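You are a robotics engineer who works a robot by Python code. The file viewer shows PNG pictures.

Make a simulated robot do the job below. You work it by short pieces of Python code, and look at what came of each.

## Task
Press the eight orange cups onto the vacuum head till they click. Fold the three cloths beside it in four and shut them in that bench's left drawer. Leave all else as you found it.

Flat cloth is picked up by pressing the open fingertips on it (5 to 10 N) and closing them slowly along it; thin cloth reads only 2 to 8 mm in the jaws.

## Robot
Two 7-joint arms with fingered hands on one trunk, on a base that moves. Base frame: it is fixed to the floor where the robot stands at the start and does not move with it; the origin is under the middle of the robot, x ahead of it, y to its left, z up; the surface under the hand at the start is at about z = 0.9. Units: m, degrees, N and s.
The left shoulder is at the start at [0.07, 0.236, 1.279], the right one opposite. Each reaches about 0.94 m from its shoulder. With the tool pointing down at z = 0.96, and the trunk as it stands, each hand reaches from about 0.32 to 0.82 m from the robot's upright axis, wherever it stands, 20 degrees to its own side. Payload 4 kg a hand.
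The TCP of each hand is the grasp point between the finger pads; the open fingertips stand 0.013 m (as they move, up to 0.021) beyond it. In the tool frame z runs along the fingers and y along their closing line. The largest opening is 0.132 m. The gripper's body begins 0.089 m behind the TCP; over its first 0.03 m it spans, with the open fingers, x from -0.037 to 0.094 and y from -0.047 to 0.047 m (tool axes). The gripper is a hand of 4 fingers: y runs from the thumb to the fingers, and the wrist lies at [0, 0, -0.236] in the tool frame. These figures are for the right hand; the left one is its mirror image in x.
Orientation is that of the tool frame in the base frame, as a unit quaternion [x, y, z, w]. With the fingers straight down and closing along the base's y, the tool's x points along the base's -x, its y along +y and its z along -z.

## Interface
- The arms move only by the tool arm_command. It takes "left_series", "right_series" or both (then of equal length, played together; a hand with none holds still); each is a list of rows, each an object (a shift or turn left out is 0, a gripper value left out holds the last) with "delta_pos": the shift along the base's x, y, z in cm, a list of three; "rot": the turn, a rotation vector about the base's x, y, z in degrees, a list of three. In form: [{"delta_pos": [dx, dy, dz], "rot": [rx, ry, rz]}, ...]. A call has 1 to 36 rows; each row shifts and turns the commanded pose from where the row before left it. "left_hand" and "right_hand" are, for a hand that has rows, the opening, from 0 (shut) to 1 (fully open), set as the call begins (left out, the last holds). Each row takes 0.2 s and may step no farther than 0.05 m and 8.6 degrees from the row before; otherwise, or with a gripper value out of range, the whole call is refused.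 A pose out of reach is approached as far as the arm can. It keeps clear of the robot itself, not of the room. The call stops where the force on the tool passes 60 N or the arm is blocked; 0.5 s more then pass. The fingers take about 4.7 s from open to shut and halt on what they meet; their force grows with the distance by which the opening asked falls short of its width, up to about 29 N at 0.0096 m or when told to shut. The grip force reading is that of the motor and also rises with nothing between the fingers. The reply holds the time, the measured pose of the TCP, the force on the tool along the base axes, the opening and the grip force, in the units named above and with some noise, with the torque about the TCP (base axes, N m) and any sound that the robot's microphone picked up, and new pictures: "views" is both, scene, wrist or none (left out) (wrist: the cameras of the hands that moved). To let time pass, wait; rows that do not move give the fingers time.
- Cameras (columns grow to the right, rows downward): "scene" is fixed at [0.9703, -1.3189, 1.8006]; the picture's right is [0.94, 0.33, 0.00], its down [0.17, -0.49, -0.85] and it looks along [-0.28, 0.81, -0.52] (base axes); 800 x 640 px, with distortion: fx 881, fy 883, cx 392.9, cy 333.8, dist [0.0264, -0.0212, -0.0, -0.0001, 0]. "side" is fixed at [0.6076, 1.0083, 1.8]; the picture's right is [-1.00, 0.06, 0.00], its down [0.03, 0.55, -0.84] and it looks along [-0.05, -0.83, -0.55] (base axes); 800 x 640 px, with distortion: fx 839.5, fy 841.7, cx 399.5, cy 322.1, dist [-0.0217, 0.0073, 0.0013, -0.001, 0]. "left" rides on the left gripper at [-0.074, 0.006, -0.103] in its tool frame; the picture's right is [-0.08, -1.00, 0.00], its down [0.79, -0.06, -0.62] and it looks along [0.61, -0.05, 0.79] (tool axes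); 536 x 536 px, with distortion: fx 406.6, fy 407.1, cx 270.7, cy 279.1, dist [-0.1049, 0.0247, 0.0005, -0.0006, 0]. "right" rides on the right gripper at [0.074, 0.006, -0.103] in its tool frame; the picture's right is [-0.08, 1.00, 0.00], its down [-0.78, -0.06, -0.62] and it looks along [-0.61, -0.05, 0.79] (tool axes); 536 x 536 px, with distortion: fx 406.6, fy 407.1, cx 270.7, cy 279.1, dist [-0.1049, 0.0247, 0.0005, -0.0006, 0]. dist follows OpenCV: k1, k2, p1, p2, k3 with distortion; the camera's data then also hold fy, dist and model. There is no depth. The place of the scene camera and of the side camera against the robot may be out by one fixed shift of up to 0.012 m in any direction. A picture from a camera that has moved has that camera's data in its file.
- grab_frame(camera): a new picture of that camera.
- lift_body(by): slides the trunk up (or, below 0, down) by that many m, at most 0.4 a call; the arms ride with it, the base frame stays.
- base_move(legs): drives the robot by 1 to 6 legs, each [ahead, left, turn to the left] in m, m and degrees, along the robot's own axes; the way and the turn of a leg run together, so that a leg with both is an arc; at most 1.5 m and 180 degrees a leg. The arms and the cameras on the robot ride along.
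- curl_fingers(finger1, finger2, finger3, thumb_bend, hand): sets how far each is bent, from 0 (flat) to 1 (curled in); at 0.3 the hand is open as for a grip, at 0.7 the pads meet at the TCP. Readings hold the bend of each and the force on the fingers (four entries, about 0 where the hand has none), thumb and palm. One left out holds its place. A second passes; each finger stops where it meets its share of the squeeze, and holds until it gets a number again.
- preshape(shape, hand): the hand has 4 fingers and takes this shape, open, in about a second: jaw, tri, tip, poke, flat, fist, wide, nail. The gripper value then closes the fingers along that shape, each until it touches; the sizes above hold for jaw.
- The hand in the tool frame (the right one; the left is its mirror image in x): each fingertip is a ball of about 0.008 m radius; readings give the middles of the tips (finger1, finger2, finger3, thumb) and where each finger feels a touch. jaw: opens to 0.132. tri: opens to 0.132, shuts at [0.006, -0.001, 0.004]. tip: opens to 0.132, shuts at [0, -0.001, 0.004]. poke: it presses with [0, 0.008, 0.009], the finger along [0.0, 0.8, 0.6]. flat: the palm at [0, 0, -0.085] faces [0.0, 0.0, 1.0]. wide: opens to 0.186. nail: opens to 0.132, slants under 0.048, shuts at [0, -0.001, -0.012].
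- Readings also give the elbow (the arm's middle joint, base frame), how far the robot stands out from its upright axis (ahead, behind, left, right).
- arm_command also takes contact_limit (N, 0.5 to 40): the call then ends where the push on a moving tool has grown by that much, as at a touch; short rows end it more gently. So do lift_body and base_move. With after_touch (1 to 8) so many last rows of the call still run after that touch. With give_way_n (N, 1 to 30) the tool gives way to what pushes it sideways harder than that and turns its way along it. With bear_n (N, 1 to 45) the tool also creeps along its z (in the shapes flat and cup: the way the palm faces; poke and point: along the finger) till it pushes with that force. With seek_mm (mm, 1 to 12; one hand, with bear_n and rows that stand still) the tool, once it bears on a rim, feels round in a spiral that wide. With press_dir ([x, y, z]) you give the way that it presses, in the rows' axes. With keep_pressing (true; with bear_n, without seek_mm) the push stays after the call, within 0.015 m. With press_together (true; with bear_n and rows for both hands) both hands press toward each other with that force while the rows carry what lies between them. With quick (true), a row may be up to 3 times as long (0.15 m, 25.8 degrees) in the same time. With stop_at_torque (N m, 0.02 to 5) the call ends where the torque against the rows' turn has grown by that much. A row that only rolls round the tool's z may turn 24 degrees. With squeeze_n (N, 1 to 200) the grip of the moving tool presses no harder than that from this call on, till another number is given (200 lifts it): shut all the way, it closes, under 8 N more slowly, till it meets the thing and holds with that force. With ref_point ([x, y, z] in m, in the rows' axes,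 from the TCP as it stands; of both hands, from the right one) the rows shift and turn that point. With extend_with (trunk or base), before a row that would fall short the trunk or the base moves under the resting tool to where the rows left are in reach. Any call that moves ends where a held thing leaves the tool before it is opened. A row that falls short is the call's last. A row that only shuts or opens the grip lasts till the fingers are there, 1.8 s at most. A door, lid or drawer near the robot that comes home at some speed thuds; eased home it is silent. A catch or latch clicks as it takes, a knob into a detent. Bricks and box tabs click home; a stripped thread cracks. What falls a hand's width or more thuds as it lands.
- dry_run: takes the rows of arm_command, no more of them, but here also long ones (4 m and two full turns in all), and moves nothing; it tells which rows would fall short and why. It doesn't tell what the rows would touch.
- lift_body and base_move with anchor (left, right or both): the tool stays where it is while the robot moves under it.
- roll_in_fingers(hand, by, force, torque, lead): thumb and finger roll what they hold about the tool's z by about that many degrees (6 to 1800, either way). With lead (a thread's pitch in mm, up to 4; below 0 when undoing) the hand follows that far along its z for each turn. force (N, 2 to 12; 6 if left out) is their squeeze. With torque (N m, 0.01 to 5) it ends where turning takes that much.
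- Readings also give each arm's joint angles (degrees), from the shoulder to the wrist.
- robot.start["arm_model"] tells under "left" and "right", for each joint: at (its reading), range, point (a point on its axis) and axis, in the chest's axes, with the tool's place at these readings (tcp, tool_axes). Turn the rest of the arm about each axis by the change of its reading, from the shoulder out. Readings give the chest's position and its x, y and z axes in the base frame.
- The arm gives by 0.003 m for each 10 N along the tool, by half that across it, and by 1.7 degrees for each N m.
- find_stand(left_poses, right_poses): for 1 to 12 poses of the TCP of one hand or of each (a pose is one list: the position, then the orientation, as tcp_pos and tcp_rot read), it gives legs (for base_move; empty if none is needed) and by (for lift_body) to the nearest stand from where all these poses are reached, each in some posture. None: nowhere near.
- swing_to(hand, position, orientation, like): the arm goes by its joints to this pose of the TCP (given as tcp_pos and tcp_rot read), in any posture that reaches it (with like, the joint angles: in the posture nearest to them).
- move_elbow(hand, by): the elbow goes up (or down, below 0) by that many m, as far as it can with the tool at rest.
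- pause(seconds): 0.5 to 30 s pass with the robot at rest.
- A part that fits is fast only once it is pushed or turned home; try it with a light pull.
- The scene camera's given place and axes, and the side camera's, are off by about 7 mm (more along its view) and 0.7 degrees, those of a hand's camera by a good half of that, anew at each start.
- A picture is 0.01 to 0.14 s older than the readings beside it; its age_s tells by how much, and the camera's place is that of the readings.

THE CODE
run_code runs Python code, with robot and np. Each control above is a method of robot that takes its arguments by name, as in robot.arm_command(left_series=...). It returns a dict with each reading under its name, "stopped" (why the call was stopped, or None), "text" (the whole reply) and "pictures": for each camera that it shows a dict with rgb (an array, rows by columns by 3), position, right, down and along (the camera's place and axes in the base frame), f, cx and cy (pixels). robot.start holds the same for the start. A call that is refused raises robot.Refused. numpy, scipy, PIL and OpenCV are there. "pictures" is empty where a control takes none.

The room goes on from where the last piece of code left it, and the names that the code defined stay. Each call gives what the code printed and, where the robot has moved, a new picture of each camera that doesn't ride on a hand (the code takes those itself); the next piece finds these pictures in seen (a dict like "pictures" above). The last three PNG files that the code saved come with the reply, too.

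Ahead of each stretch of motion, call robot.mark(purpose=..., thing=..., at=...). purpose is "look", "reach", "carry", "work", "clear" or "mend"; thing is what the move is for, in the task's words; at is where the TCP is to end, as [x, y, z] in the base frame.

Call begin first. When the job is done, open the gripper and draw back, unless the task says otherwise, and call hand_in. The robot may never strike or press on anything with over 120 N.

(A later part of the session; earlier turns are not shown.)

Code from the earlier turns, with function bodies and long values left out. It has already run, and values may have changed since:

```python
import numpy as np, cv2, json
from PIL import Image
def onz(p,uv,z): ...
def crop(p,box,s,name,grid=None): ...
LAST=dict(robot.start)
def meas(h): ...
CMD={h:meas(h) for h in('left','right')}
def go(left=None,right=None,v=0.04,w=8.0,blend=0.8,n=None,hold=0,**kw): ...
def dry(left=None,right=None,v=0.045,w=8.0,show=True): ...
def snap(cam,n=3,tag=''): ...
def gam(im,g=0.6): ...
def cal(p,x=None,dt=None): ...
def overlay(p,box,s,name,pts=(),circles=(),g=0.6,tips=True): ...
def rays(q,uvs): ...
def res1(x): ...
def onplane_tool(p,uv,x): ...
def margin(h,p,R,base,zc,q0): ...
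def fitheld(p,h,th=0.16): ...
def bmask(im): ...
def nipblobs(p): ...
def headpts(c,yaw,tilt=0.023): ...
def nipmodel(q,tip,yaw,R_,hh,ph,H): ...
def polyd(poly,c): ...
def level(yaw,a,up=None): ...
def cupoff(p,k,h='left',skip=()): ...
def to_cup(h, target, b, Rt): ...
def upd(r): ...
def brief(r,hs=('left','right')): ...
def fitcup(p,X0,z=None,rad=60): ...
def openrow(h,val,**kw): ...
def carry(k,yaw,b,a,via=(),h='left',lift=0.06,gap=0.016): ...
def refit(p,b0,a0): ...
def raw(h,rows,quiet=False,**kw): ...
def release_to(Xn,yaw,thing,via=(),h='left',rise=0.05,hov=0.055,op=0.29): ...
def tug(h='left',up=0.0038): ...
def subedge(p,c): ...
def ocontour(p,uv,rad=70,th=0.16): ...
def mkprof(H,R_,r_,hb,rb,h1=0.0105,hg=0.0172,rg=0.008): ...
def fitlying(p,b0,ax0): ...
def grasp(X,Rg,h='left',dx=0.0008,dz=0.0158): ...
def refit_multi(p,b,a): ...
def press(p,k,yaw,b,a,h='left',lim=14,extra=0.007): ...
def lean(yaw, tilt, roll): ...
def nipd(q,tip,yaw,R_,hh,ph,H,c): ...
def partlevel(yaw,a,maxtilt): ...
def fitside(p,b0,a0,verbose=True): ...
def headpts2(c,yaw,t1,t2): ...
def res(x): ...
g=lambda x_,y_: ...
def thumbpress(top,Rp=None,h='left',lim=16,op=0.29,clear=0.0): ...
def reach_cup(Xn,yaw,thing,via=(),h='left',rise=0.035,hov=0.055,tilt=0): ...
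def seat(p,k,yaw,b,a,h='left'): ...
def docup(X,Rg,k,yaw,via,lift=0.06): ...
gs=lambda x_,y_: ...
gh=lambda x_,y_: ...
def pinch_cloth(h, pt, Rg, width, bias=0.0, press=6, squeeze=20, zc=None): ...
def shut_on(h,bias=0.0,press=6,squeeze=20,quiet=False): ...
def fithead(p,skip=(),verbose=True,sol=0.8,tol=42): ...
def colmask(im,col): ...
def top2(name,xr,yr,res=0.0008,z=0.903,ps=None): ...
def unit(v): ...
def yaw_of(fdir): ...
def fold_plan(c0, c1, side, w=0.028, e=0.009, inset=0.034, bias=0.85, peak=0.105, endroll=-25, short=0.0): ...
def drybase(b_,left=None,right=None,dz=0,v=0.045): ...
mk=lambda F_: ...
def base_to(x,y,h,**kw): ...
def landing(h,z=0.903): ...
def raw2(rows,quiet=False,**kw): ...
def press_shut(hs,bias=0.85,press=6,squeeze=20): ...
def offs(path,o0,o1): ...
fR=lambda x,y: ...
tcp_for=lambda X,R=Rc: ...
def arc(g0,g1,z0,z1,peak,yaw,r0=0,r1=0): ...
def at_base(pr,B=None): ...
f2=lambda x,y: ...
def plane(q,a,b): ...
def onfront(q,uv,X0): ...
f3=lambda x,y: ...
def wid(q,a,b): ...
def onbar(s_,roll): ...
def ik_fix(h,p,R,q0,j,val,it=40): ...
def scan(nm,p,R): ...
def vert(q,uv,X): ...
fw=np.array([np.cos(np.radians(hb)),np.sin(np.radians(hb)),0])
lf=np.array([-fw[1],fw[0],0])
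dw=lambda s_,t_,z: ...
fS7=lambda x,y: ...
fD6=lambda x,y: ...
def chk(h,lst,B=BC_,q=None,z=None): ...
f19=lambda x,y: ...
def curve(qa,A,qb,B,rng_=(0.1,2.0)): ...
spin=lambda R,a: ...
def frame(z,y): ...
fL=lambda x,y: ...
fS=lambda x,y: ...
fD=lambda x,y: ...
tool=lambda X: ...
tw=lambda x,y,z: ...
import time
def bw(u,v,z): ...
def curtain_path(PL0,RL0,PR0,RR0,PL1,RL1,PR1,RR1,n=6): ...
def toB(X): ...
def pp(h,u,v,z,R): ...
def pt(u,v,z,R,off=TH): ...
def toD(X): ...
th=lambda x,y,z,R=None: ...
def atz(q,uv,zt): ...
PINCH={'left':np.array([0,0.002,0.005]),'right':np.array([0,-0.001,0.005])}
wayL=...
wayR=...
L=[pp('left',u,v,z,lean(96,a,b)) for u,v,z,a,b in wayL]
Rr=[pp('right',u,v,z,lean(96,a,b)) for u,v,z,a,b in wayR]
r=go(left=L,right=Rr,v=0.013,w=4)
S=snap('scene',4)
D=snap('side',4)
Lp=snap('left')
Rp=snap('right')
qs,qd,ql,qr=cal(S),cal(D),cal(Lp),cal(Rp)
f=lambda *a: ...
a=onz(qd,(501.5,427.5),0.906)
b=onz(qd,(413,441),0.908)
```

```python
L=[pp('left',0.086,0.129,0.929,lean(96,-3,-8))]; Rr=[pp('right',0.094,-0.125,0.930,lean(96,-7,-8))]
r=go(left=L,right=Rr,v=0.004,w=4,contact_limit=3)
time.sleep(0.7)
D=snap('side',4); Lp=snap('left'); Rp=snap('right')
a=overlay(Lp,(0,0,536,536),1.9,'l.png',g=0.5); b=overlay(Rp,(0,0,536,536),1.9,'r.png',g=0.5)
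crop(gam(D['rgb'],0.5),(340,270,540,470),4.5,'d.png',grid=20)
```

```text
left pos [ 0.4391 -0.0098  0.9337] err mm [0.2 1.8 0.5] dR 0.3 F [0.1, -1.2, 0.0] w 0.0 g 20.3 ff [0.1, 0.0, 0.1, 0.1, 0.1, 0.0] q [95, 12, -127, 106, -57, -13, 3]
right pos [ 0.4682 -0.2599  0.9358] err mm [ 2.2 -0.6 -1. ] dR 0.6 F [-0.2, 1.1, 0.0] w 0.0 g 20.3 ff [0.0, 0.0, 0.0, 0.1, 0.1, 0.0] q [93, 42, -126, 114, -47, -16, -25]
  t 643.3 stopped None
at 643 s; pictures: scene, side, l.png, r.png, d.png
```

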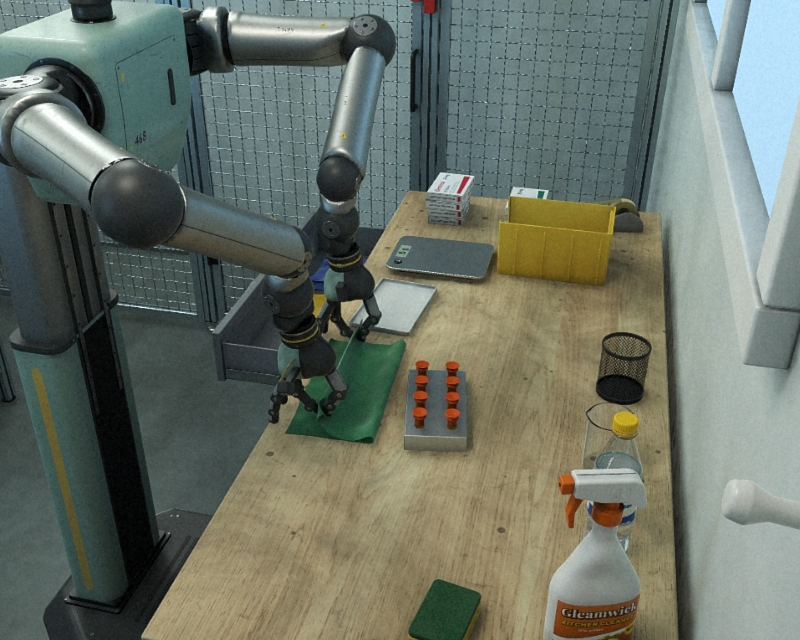

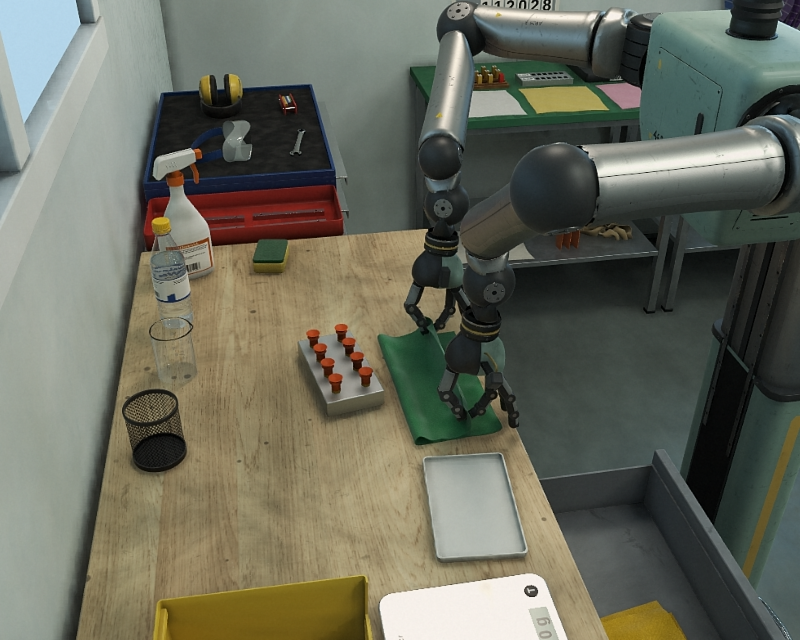

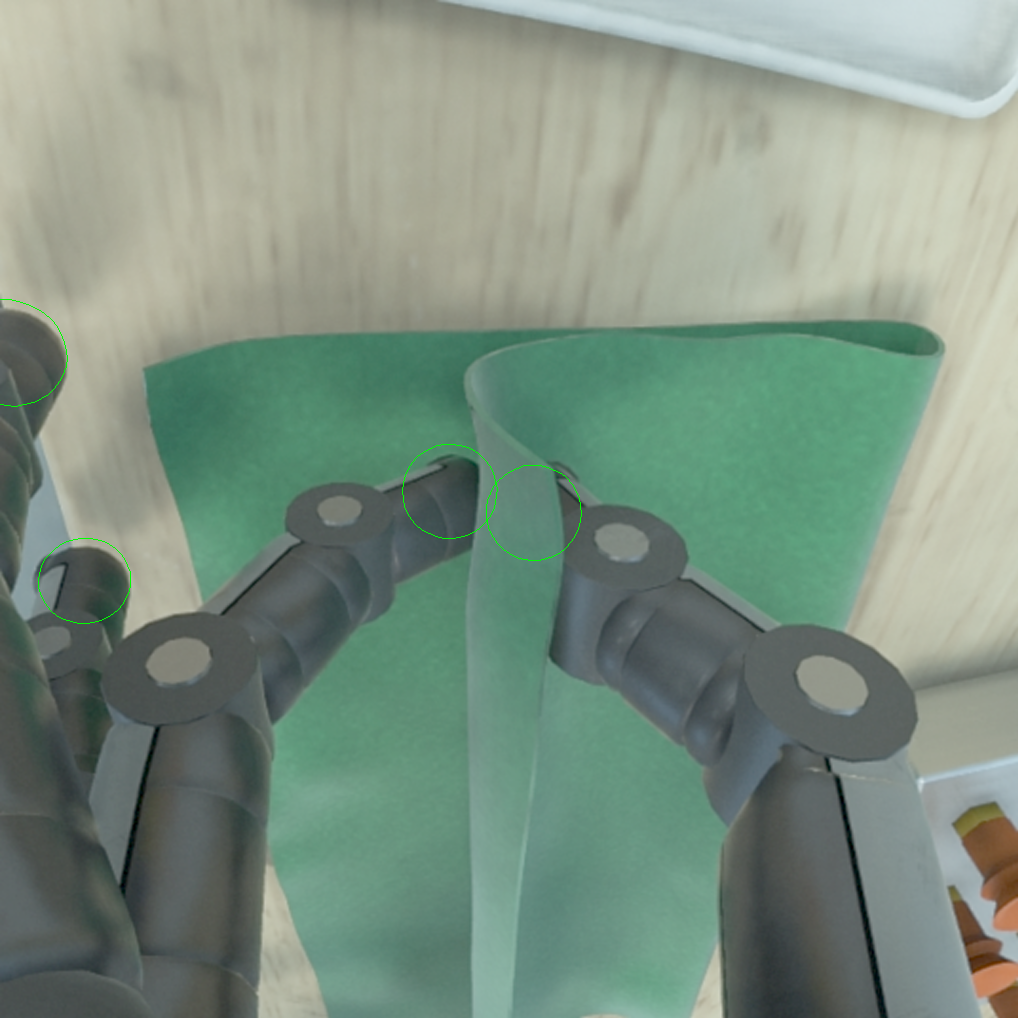

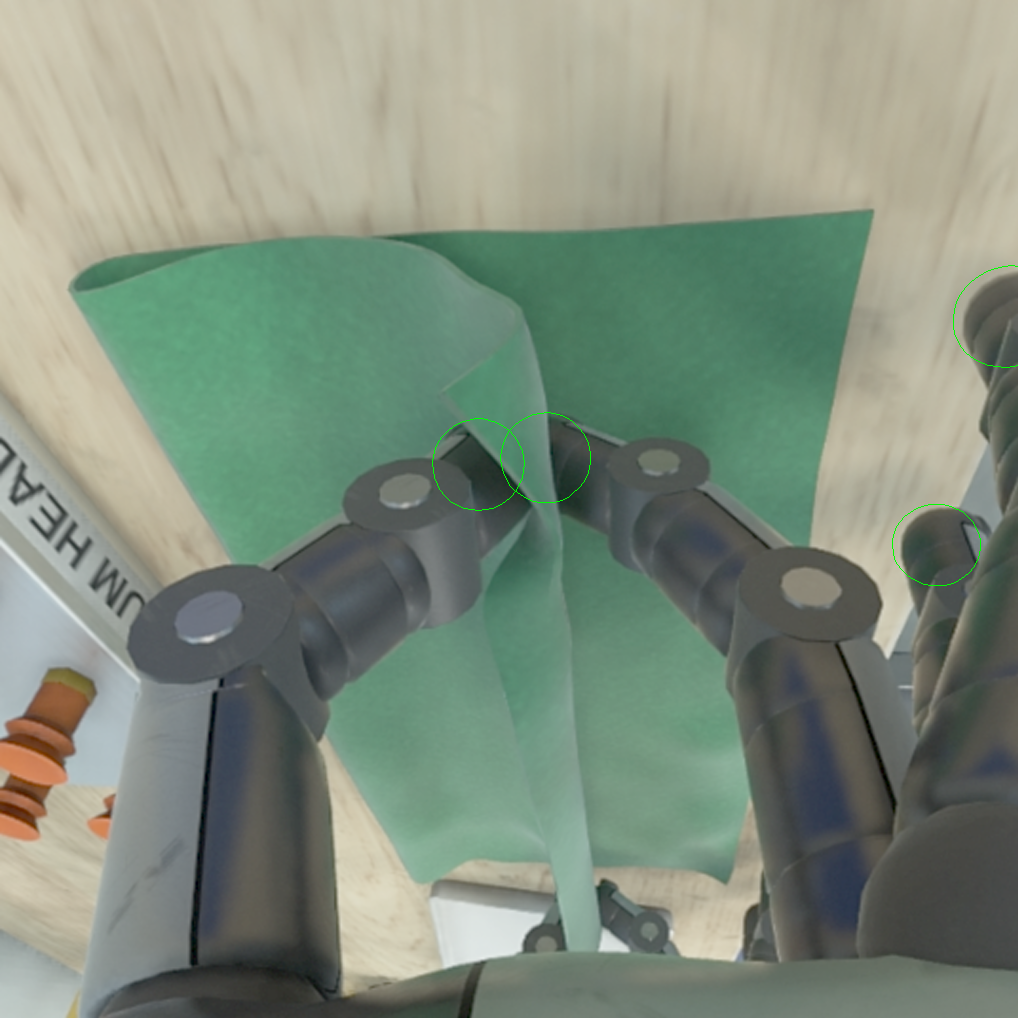

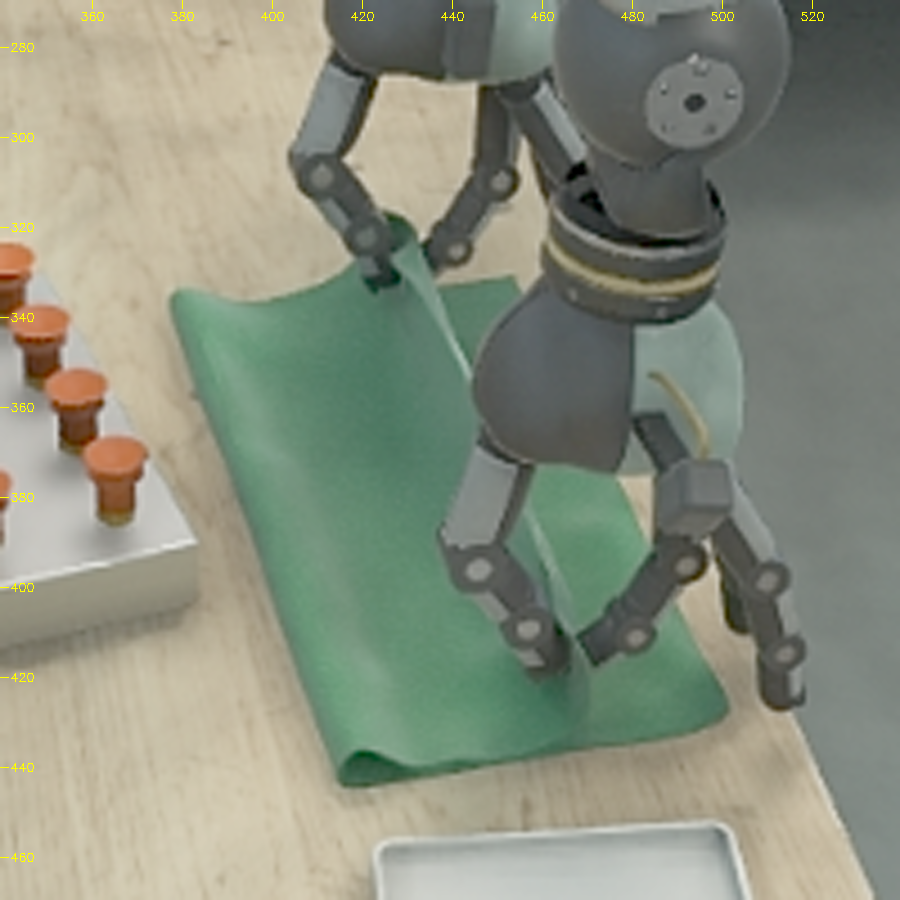

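```python
r=go(left=[pp('left',0.078,0.129,0.925,lean(96,-3,-7))],right=[pp('right',0.086,-0.125,0.926,lean(96,-7,-7))],v=0.004,quiet=True)
robot.mark(purpose='work',thing='green cloth',at=list(bw(0.0,0.11,0.95)))
L=[pt(0.080,0.127,0.920,lean(96,-2,0))]; Rr=[pt(0.088,-0.123,0.921,lean(96,-7,0))]
r=go(left=L,right=Rr,v=0.0042,w=2.2,left_hand=0.25,right_hand=0.25,quiet=True)
L=[pt(0.05,0.122,0.918,lean(96,0,6)),pt(0.022,0.12,0.919,lean(96,2,9)),pt(0.005,0.12,0.945,lean(96,4,10))]
Rr=[pt(0.058,-0.118,0.918,lean(96,-7,6)),pt(0.032,-0.116,0.919,lean(96,-8,9)),pt(0.015,-0.116,0.945,lean(96,-9,10))]
r=dry(left=L,right=Rr,show=False); assert 'every row' in r['text'], r['text']
r=go(left=L,right=Rr,v=0.010,w=4)
time.sleep(0.7)
D=snap('side',3); S=snap('scene',3); Lp=snap('left'); Rp=snap('right')
a=overlay(Lp,(0,0,536,536),1.0,None,g=0.5); b=overlay(Rp,(0,0,536,536),1.0,None,g=0.5); Image.fromarray(np.hstack([a,b])).save('l.png')
crop(gam(D['rgb'],0.5),(350,300,530,460),5.5,'d.png',grid=20)
crop(gam(S['rgb'],0.55),(270,310,430,450),6,'s.png',grid=20)
```

```text
left pos [ 0.3332 -0.029   0.9528] err mm [0.3 1.5 0.2] dR 0.4 F [-0.4, -0.3, -0.5] w 0.033 g 0.0 ff [0.0, 0.0, 0.0, 0.0, 0.0, 0.0] q [94, 20, -123, 117, -55, -1, 4]
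right pos [ 0.3667 -0.2614  0.9538] err mm [ 1.  -0.6 -0.9] dR 0.3 F [-0.8, -0.1, 0.0] w 0.0354 g 0.1 ff [0.0, 0.0, 0.0, 0.0, 0.1, 0.0] q [91, 45, -120, 120, -58, -2, -18]
  t 649.7 stopped None
at 650 s; pictures: scene, side, l.png, d.png, s.png
```

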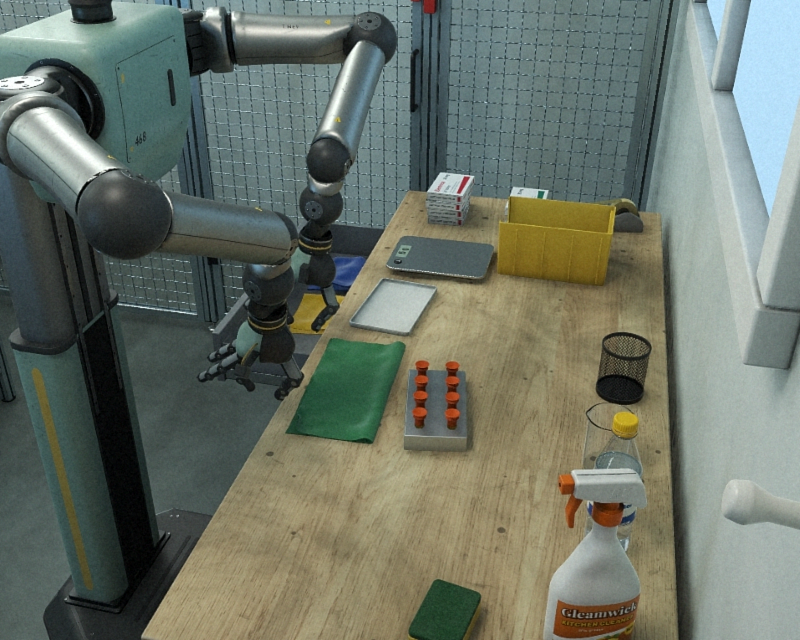

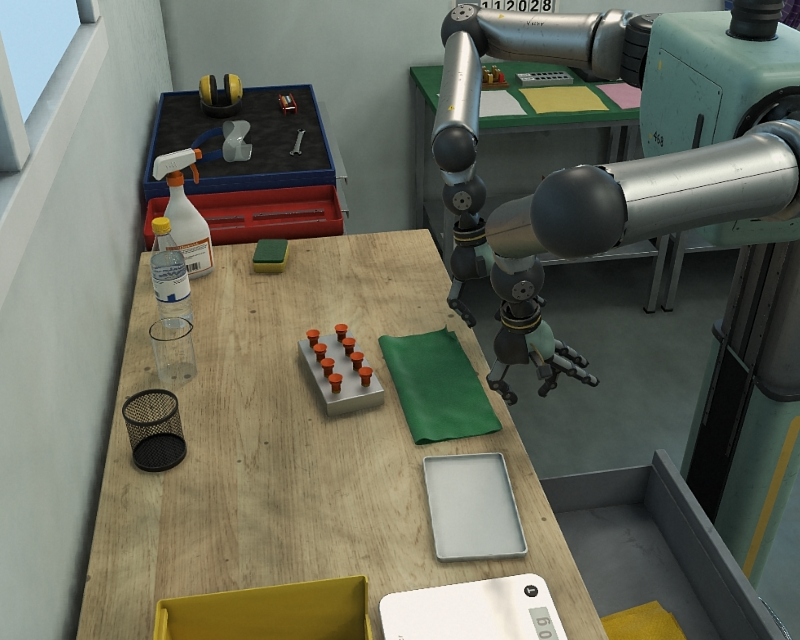

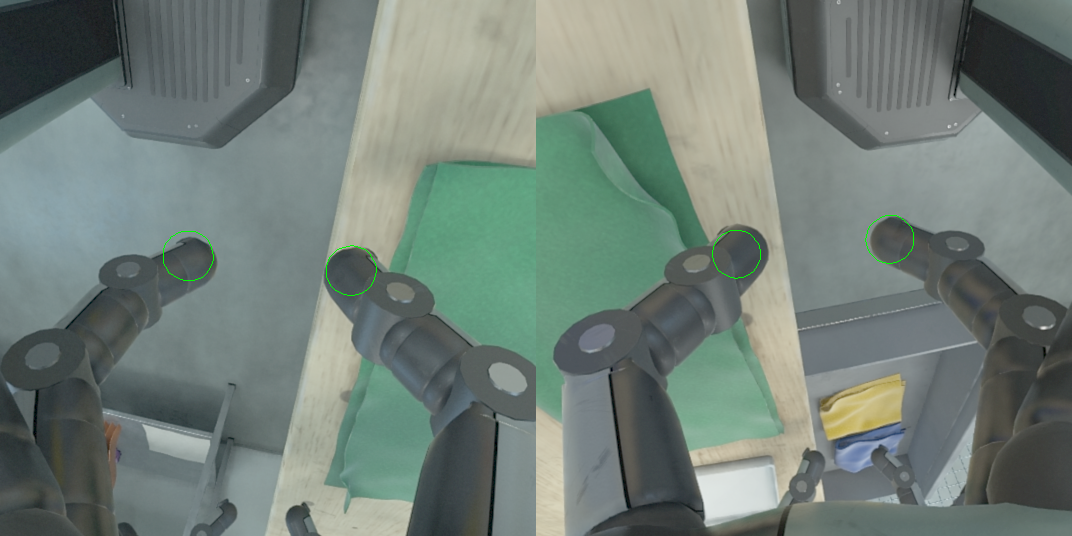

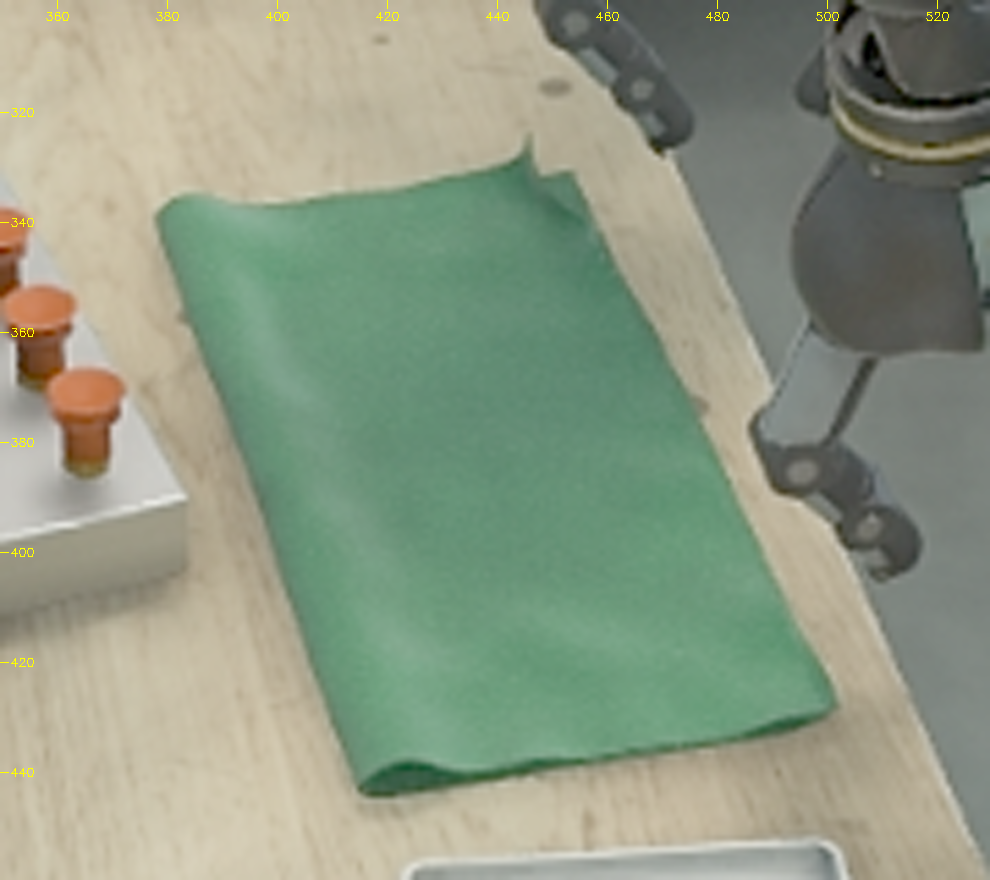

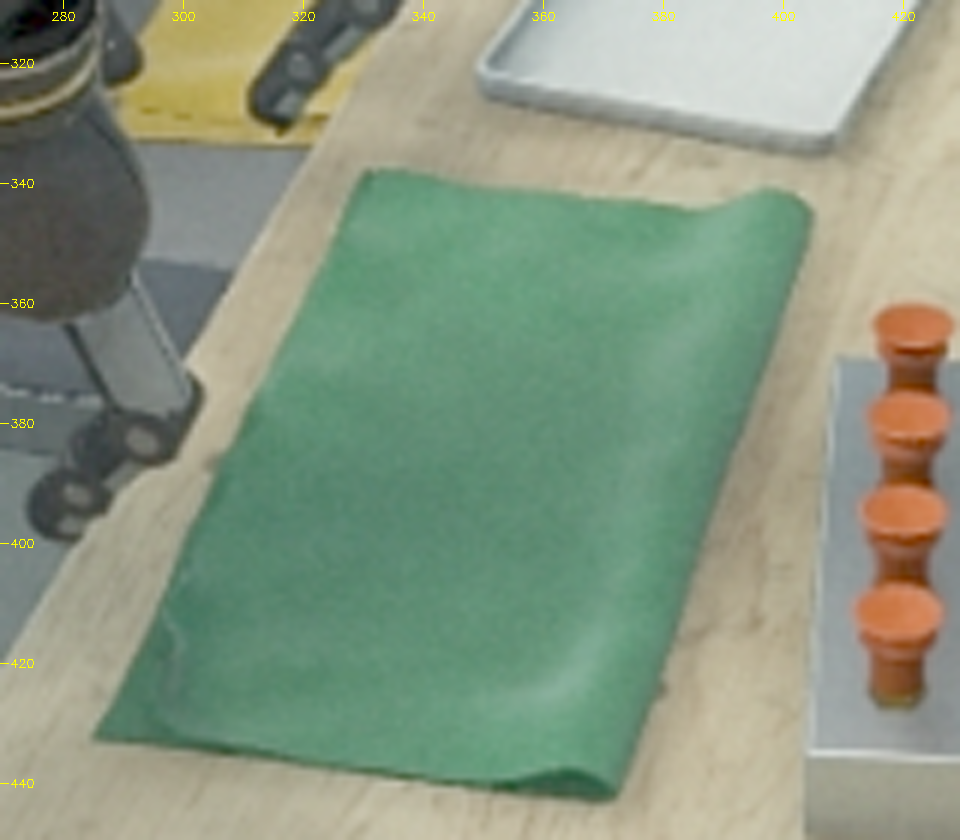

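```python
qs,qd=cal(S),cal(D)
cs=[toB(onz(qd,uv,z)) for uv,z in[((501.5,428),0.905),((414.5,442),0.906),((377.5,339),0.906),((453.5,331),0.902)]]; print(cs,np.mean(cs,0))
cs=[toB(onz(qs,uv,z)) for uv,z in[((330,338),0.906),((405,345),0.908),((372,442),0.905),((285,432.7),0.902)]]; print(cs,np.mean(cs,0))
Rg=lean(188.4,0,0); G=bw(0.103,-0.003,0.925)
L=[(bw(0.02,0.08,0.985),lean(122,3,7)),(bw(0.08,0.012,0.985),lean(170,0,2)),(G+[0,0,0.028],Rg),(G,Rg)]
Rr=[(bw(0.0,-0.16,1.01),lean(96,-15,8)),(bw(0.05,-0.29,1.08),lean(96,-25,0))]
r=dry(left=L,right=Rr,show=True); assert 'every row' in r['text'], r['text']
```

```text
[array([0.023, 0.138, 0.905]), array([0.168, 0.148, 0.906]), array([ 0.183, -0.146,  0.906]), array([ 0.036, -0.153,  0.902])] [ 0.1025  -0.00325  0.90475]
[array([0.021, 0.143, 0.906]), array([0.168, 0.149, 0.908]), array([ 0.182, -0.146,  0.905]), array([ 0.035, -0.152,  0.902])] [ 0.1015  -0.0015   0.90525]
DRY: every row is in reach
left fingertips at the last pose, as now bent (base frame): [[0.461, -0.244, 0.937], [0.472, -0.164, 0.919], [0.507, -0.237, 0.937], [0.465, -0.113, 0.922]]
right fingertips at the last pose, as now bent (base frame): [[0.346, -0.464, 1.081], [0.419, -0.429, 1.077], [0.34, -0.423, 1.102], [0.47, -0.424, 1.078]]
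at 650 s; pictures: scene, side
```

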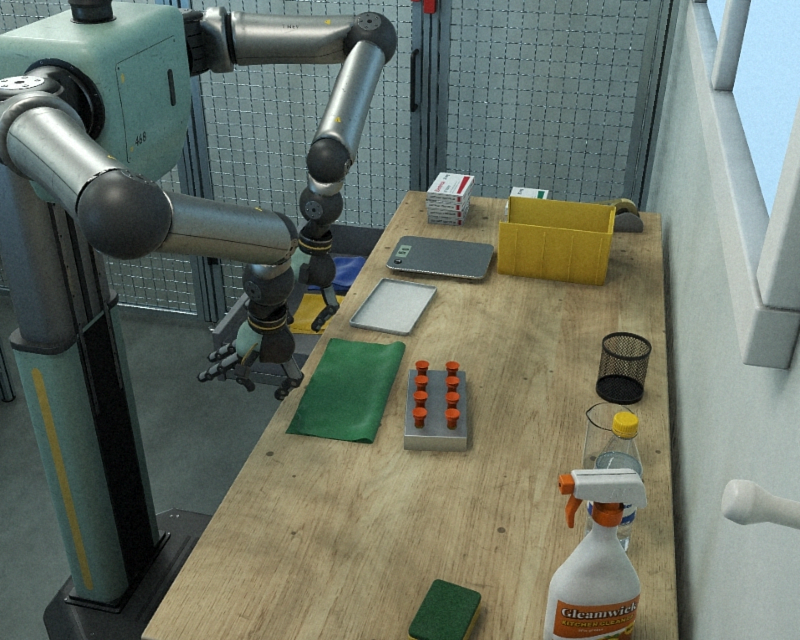

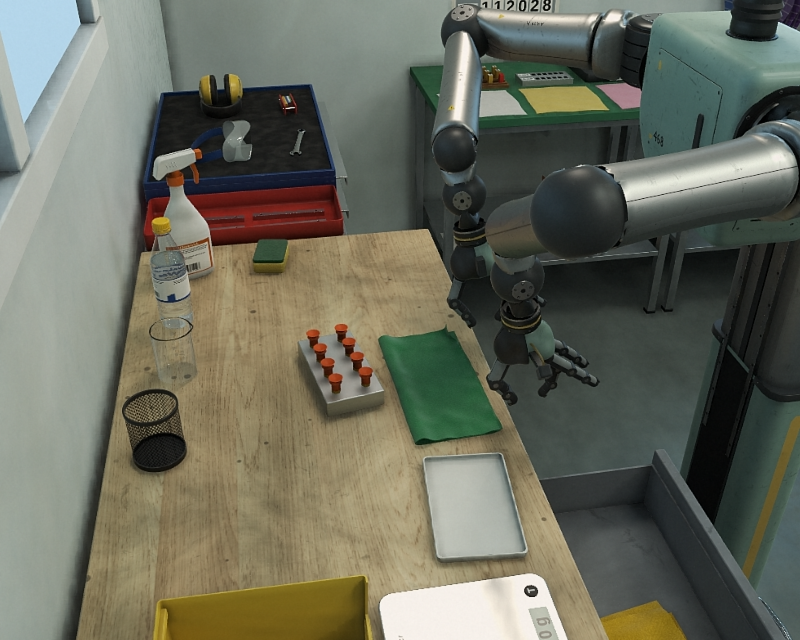

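```python
G=bw(0.102,-0.0025,0.924)
L=[(bw(0.02,0.08,0.985),lean(122,3,7)),(bw(0.08,0.012,0.985),lean(170,0,2)),(G+[0,0,0.028],Rg),(G,Rg)]
robot.mark(purpose='reach',thing='green cloth',at=list(G))
r=upd(robot.preshape(shape='jaw',hand='left'))
r=go(left=L,right=Rr,v=0.018,w=5.5,left_hand=0.28)
Lp=snap('left'); overlay(Lp,(0,0,536,536),1.9,'l.png',pts=landing('left'),g=0.5)
print([toB(x) for x in landing('left')],LAST['left_fingertips'])
```

```text
left pos [ 0.467  -0.1387  0.9243] err mm [ 0.4  1.7 -0.3] dR 0.3 F [-0.1, -0.6, -0.1] w 0.0375 g 0.0 ff [0.0, 0.0, 0.1, 0.1, 0.0, 0.0] q [83, -2, -112, 80, -68, -3, 85]
right pos [ 0.444  -0.428   1.0801] err mm [ 1.2 -0.3 -0.1] dR 0.2 F [-0.6, -0.4, 0.4] w 0.0354 g 0.0 ff [0.1, 0.1, 0.0, 0.0, 0.0, 0.0] q [108, 81, -116, 114, -68, 20, -56]
  t 655.9 stopped None 
[array([ 0.079, -0.03 ,  0.903]), array([ 0.102, -0.03 ,  0.903]), array([ 0.124, -0.029,  0.903]), array([0.101, 0.023, 0.903])] [[-0.0232, 0.0251, 0.0045], [-0.0001, 0.0257, 0.005], [0.0219, 0.026, 0.0055], [0.0003, -0.0275, 0.0031]]
at 656 s; pictures: scene, side, l.png
```

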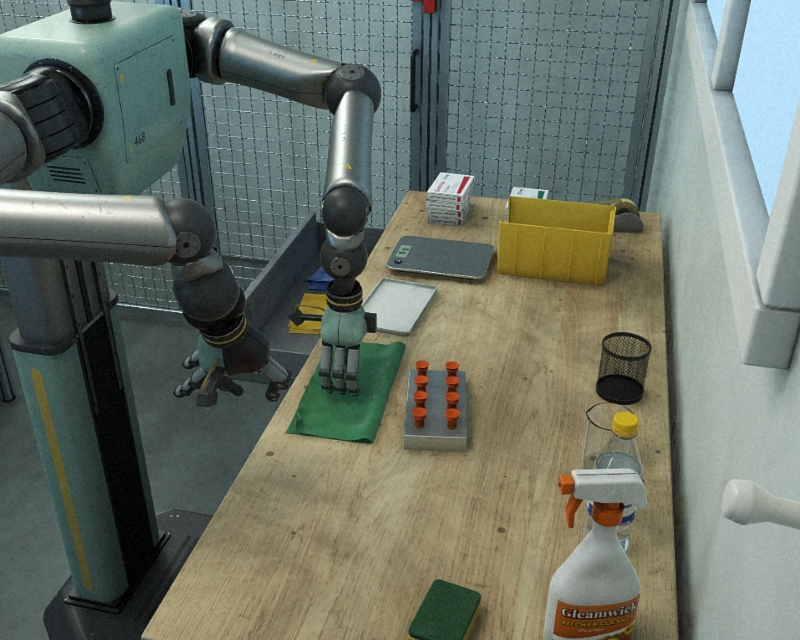

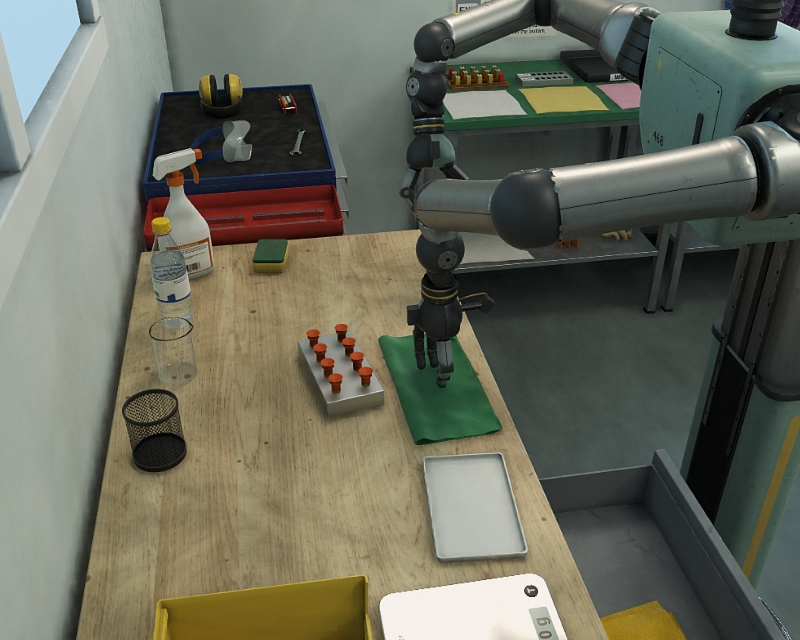

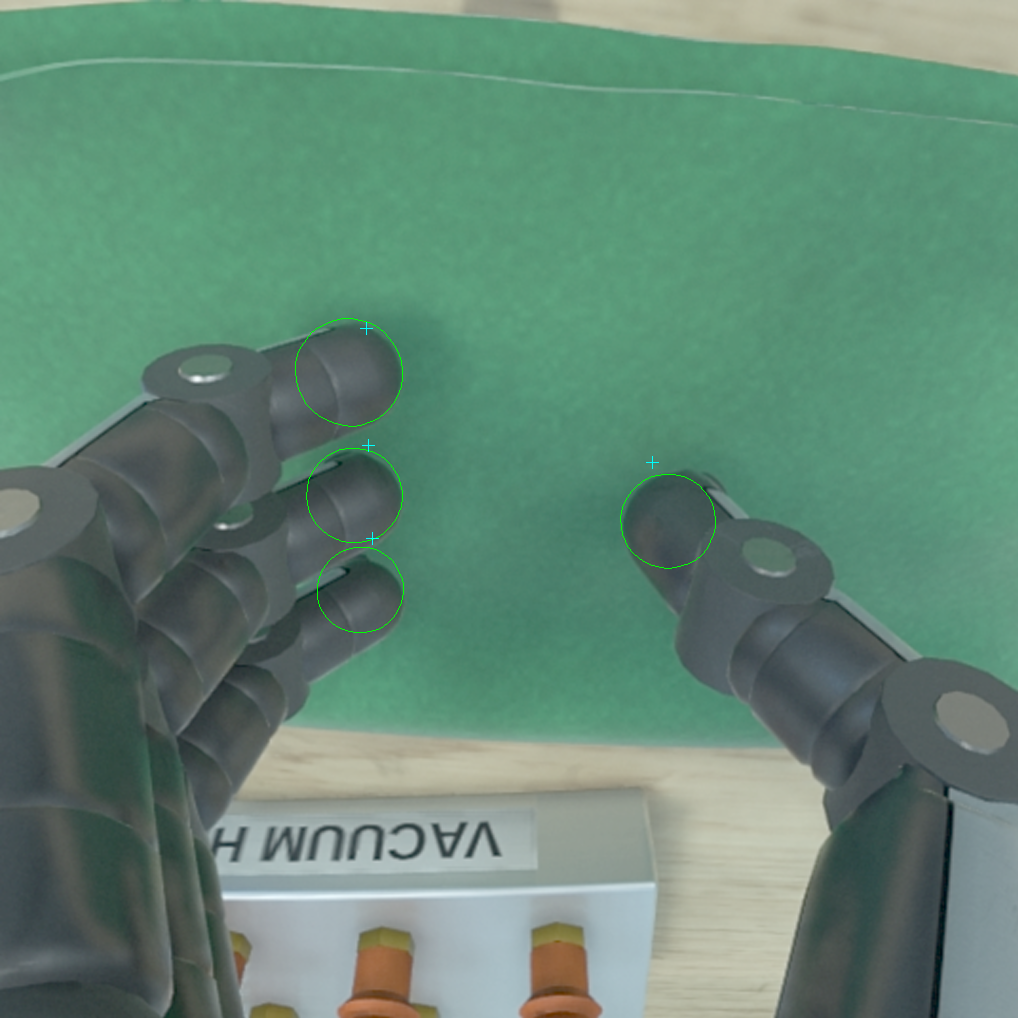

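```python
robot.mark(purpose='work',thing='green cloth',at=list(G))
r=go(left=[(G+[0,0,-0.004]-0.004*lf,Rg)],v=0.008,quiet=True)
r=press_shut(['left'])
print(LAST['left_fingertips'])
time.sleep(0.5)
Lp=snap('left'); overlay(Lp,(0,0,536,536),1.9,'l.png',g=0.5)
D=snap('side',3);crop(gam(D['rgb'],0.5),(340,300,540,470),4.5,'d.png',grid=20)
```

```text
left pos [ 0.4679 -0.1434  0.9152] err mm [0. 0. 0.] dR 0.0 F [-0.3, 0.0, 7.5] w 0.0375 g 0.1 ff [0.0, 0.1, 0.0, 0.0, 0.0, 0.0] q [82, -3, -113, 78, -66, -3, 84]
  t 657.9 stopped None 
left pos [ 0.4705 -0.1603  0.9163] err mm [0. 0. 0.] dR 0.0 F [-0.6, -0.8, 5.9] w 0.0 g 20.0 ff [0.1, 0.0, 0.0, 0.1, 0.0, 0.0] q [82, -6, -113, 75, -67, -2, 84]
  t 660.4 stopped None 
[[-0.023, 0.0021, 0.006], [0.0001, 0.0043, 0.0064], [0.023, 0.0033, 0.0049], [-0.0004, -0.0148, 0.0054]]
at 661 s; pictures: scene, side, l.png, d.png
```

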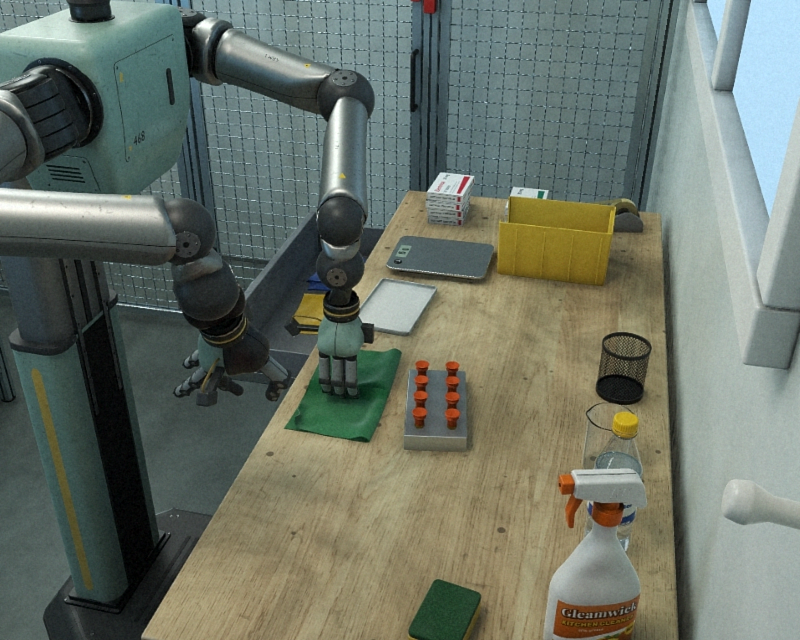

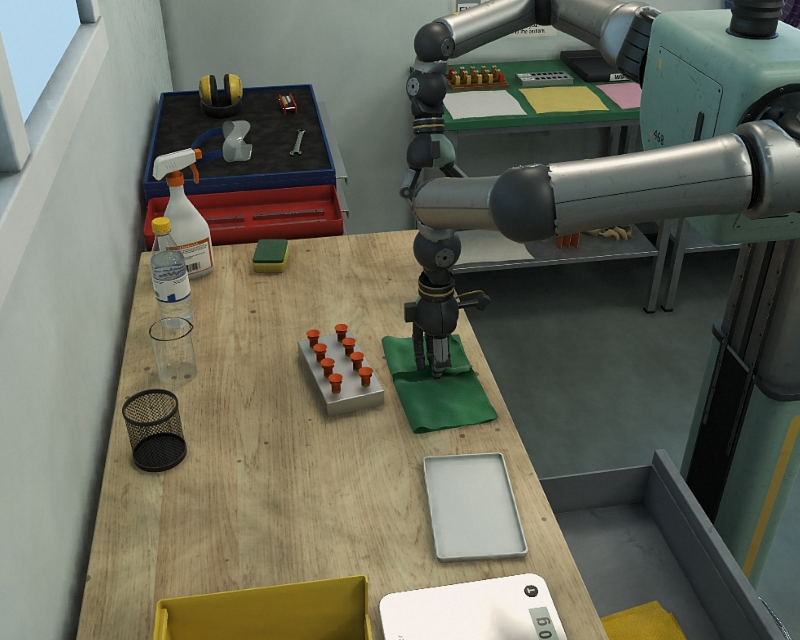

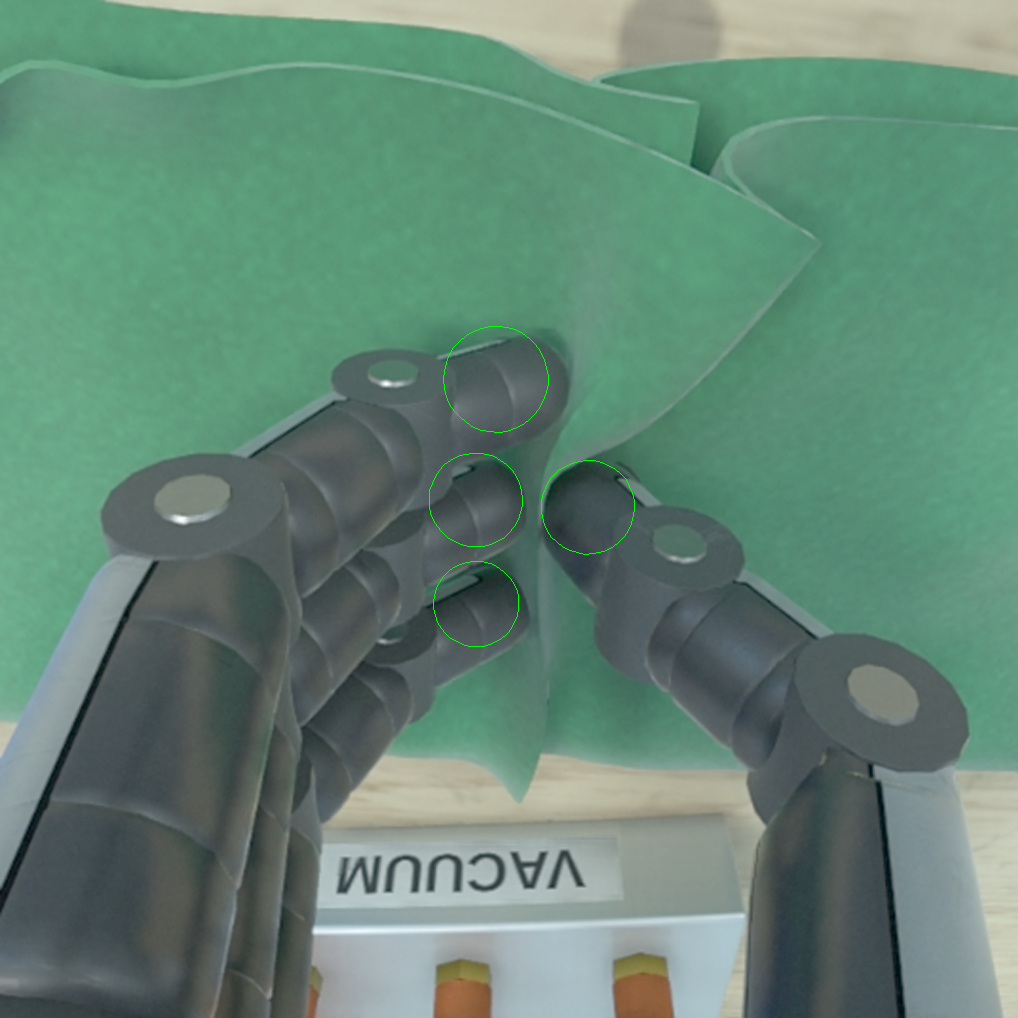

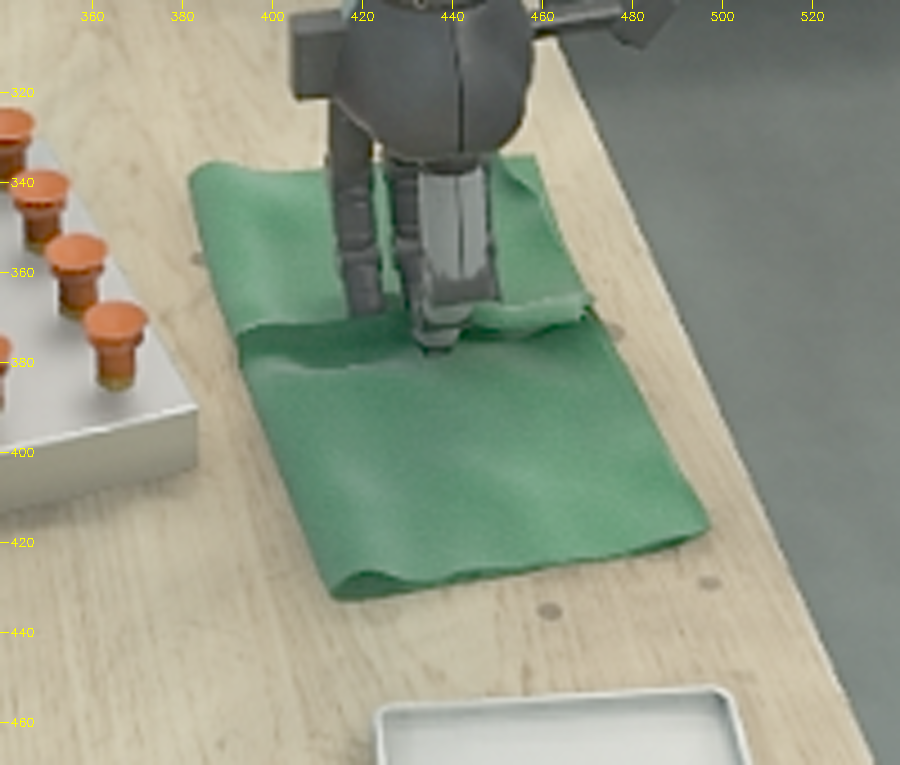

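```python
P1,R1=CMD['left']; P1=P1.copy(); tgt=P1+[0,0,0.165]-0.012*fw
robot.mark(purpose='work',thing='green cloth',at=list(tgt))
r=go(left=[(P1+[0,0,0.02],Rg)],v=0.008,quiet=True)
r=upd(robot.curl_fingers(hand='left',finger1=0.6,finger3=0.6))
r=go(left=[(P1+[0,0,0.07]-0.004*fw,Rg),(tgt,Rg)],v=0.015)
time.sleep(1.0)
Lp=snap('left'); overlay(Lp,(0,0,536,536),1.9,'l.png',g=0.5)
D=snap('side',3);crop(gam(D['rgb'],0.5),(340,240,540,440),4.5,'d.png',grid=20)
S=snap('scene',3);crop(gam(S['rgb'],0.55),(260,240,440,440),4.5,'s.png',grid=20)
print(LAST['left_fingertips'])
```

```text
left pos [ 0.4578 -0.1602  1.0794] err mm [ 0.8 -1.3  1.9] dR 0.3 F [0.1, -0.5, -0.3] w 0.021 g 0.0 ff [0.0, 0.1, 0.1, 0.0, 0.0, 0.0] q [104, -2, -109, 92, -70, 13, 98]
  t 665.9 stopped None 
[[-0.0228, 0.0238, 0.005], [0.0, 0.0124, 0.0088], [0.0228, 0.0243, 0.0045], [0.0002, -0.003, -0.0002]]
at 668 s; pictures: scene, side, l.png, d.png, s.png
```

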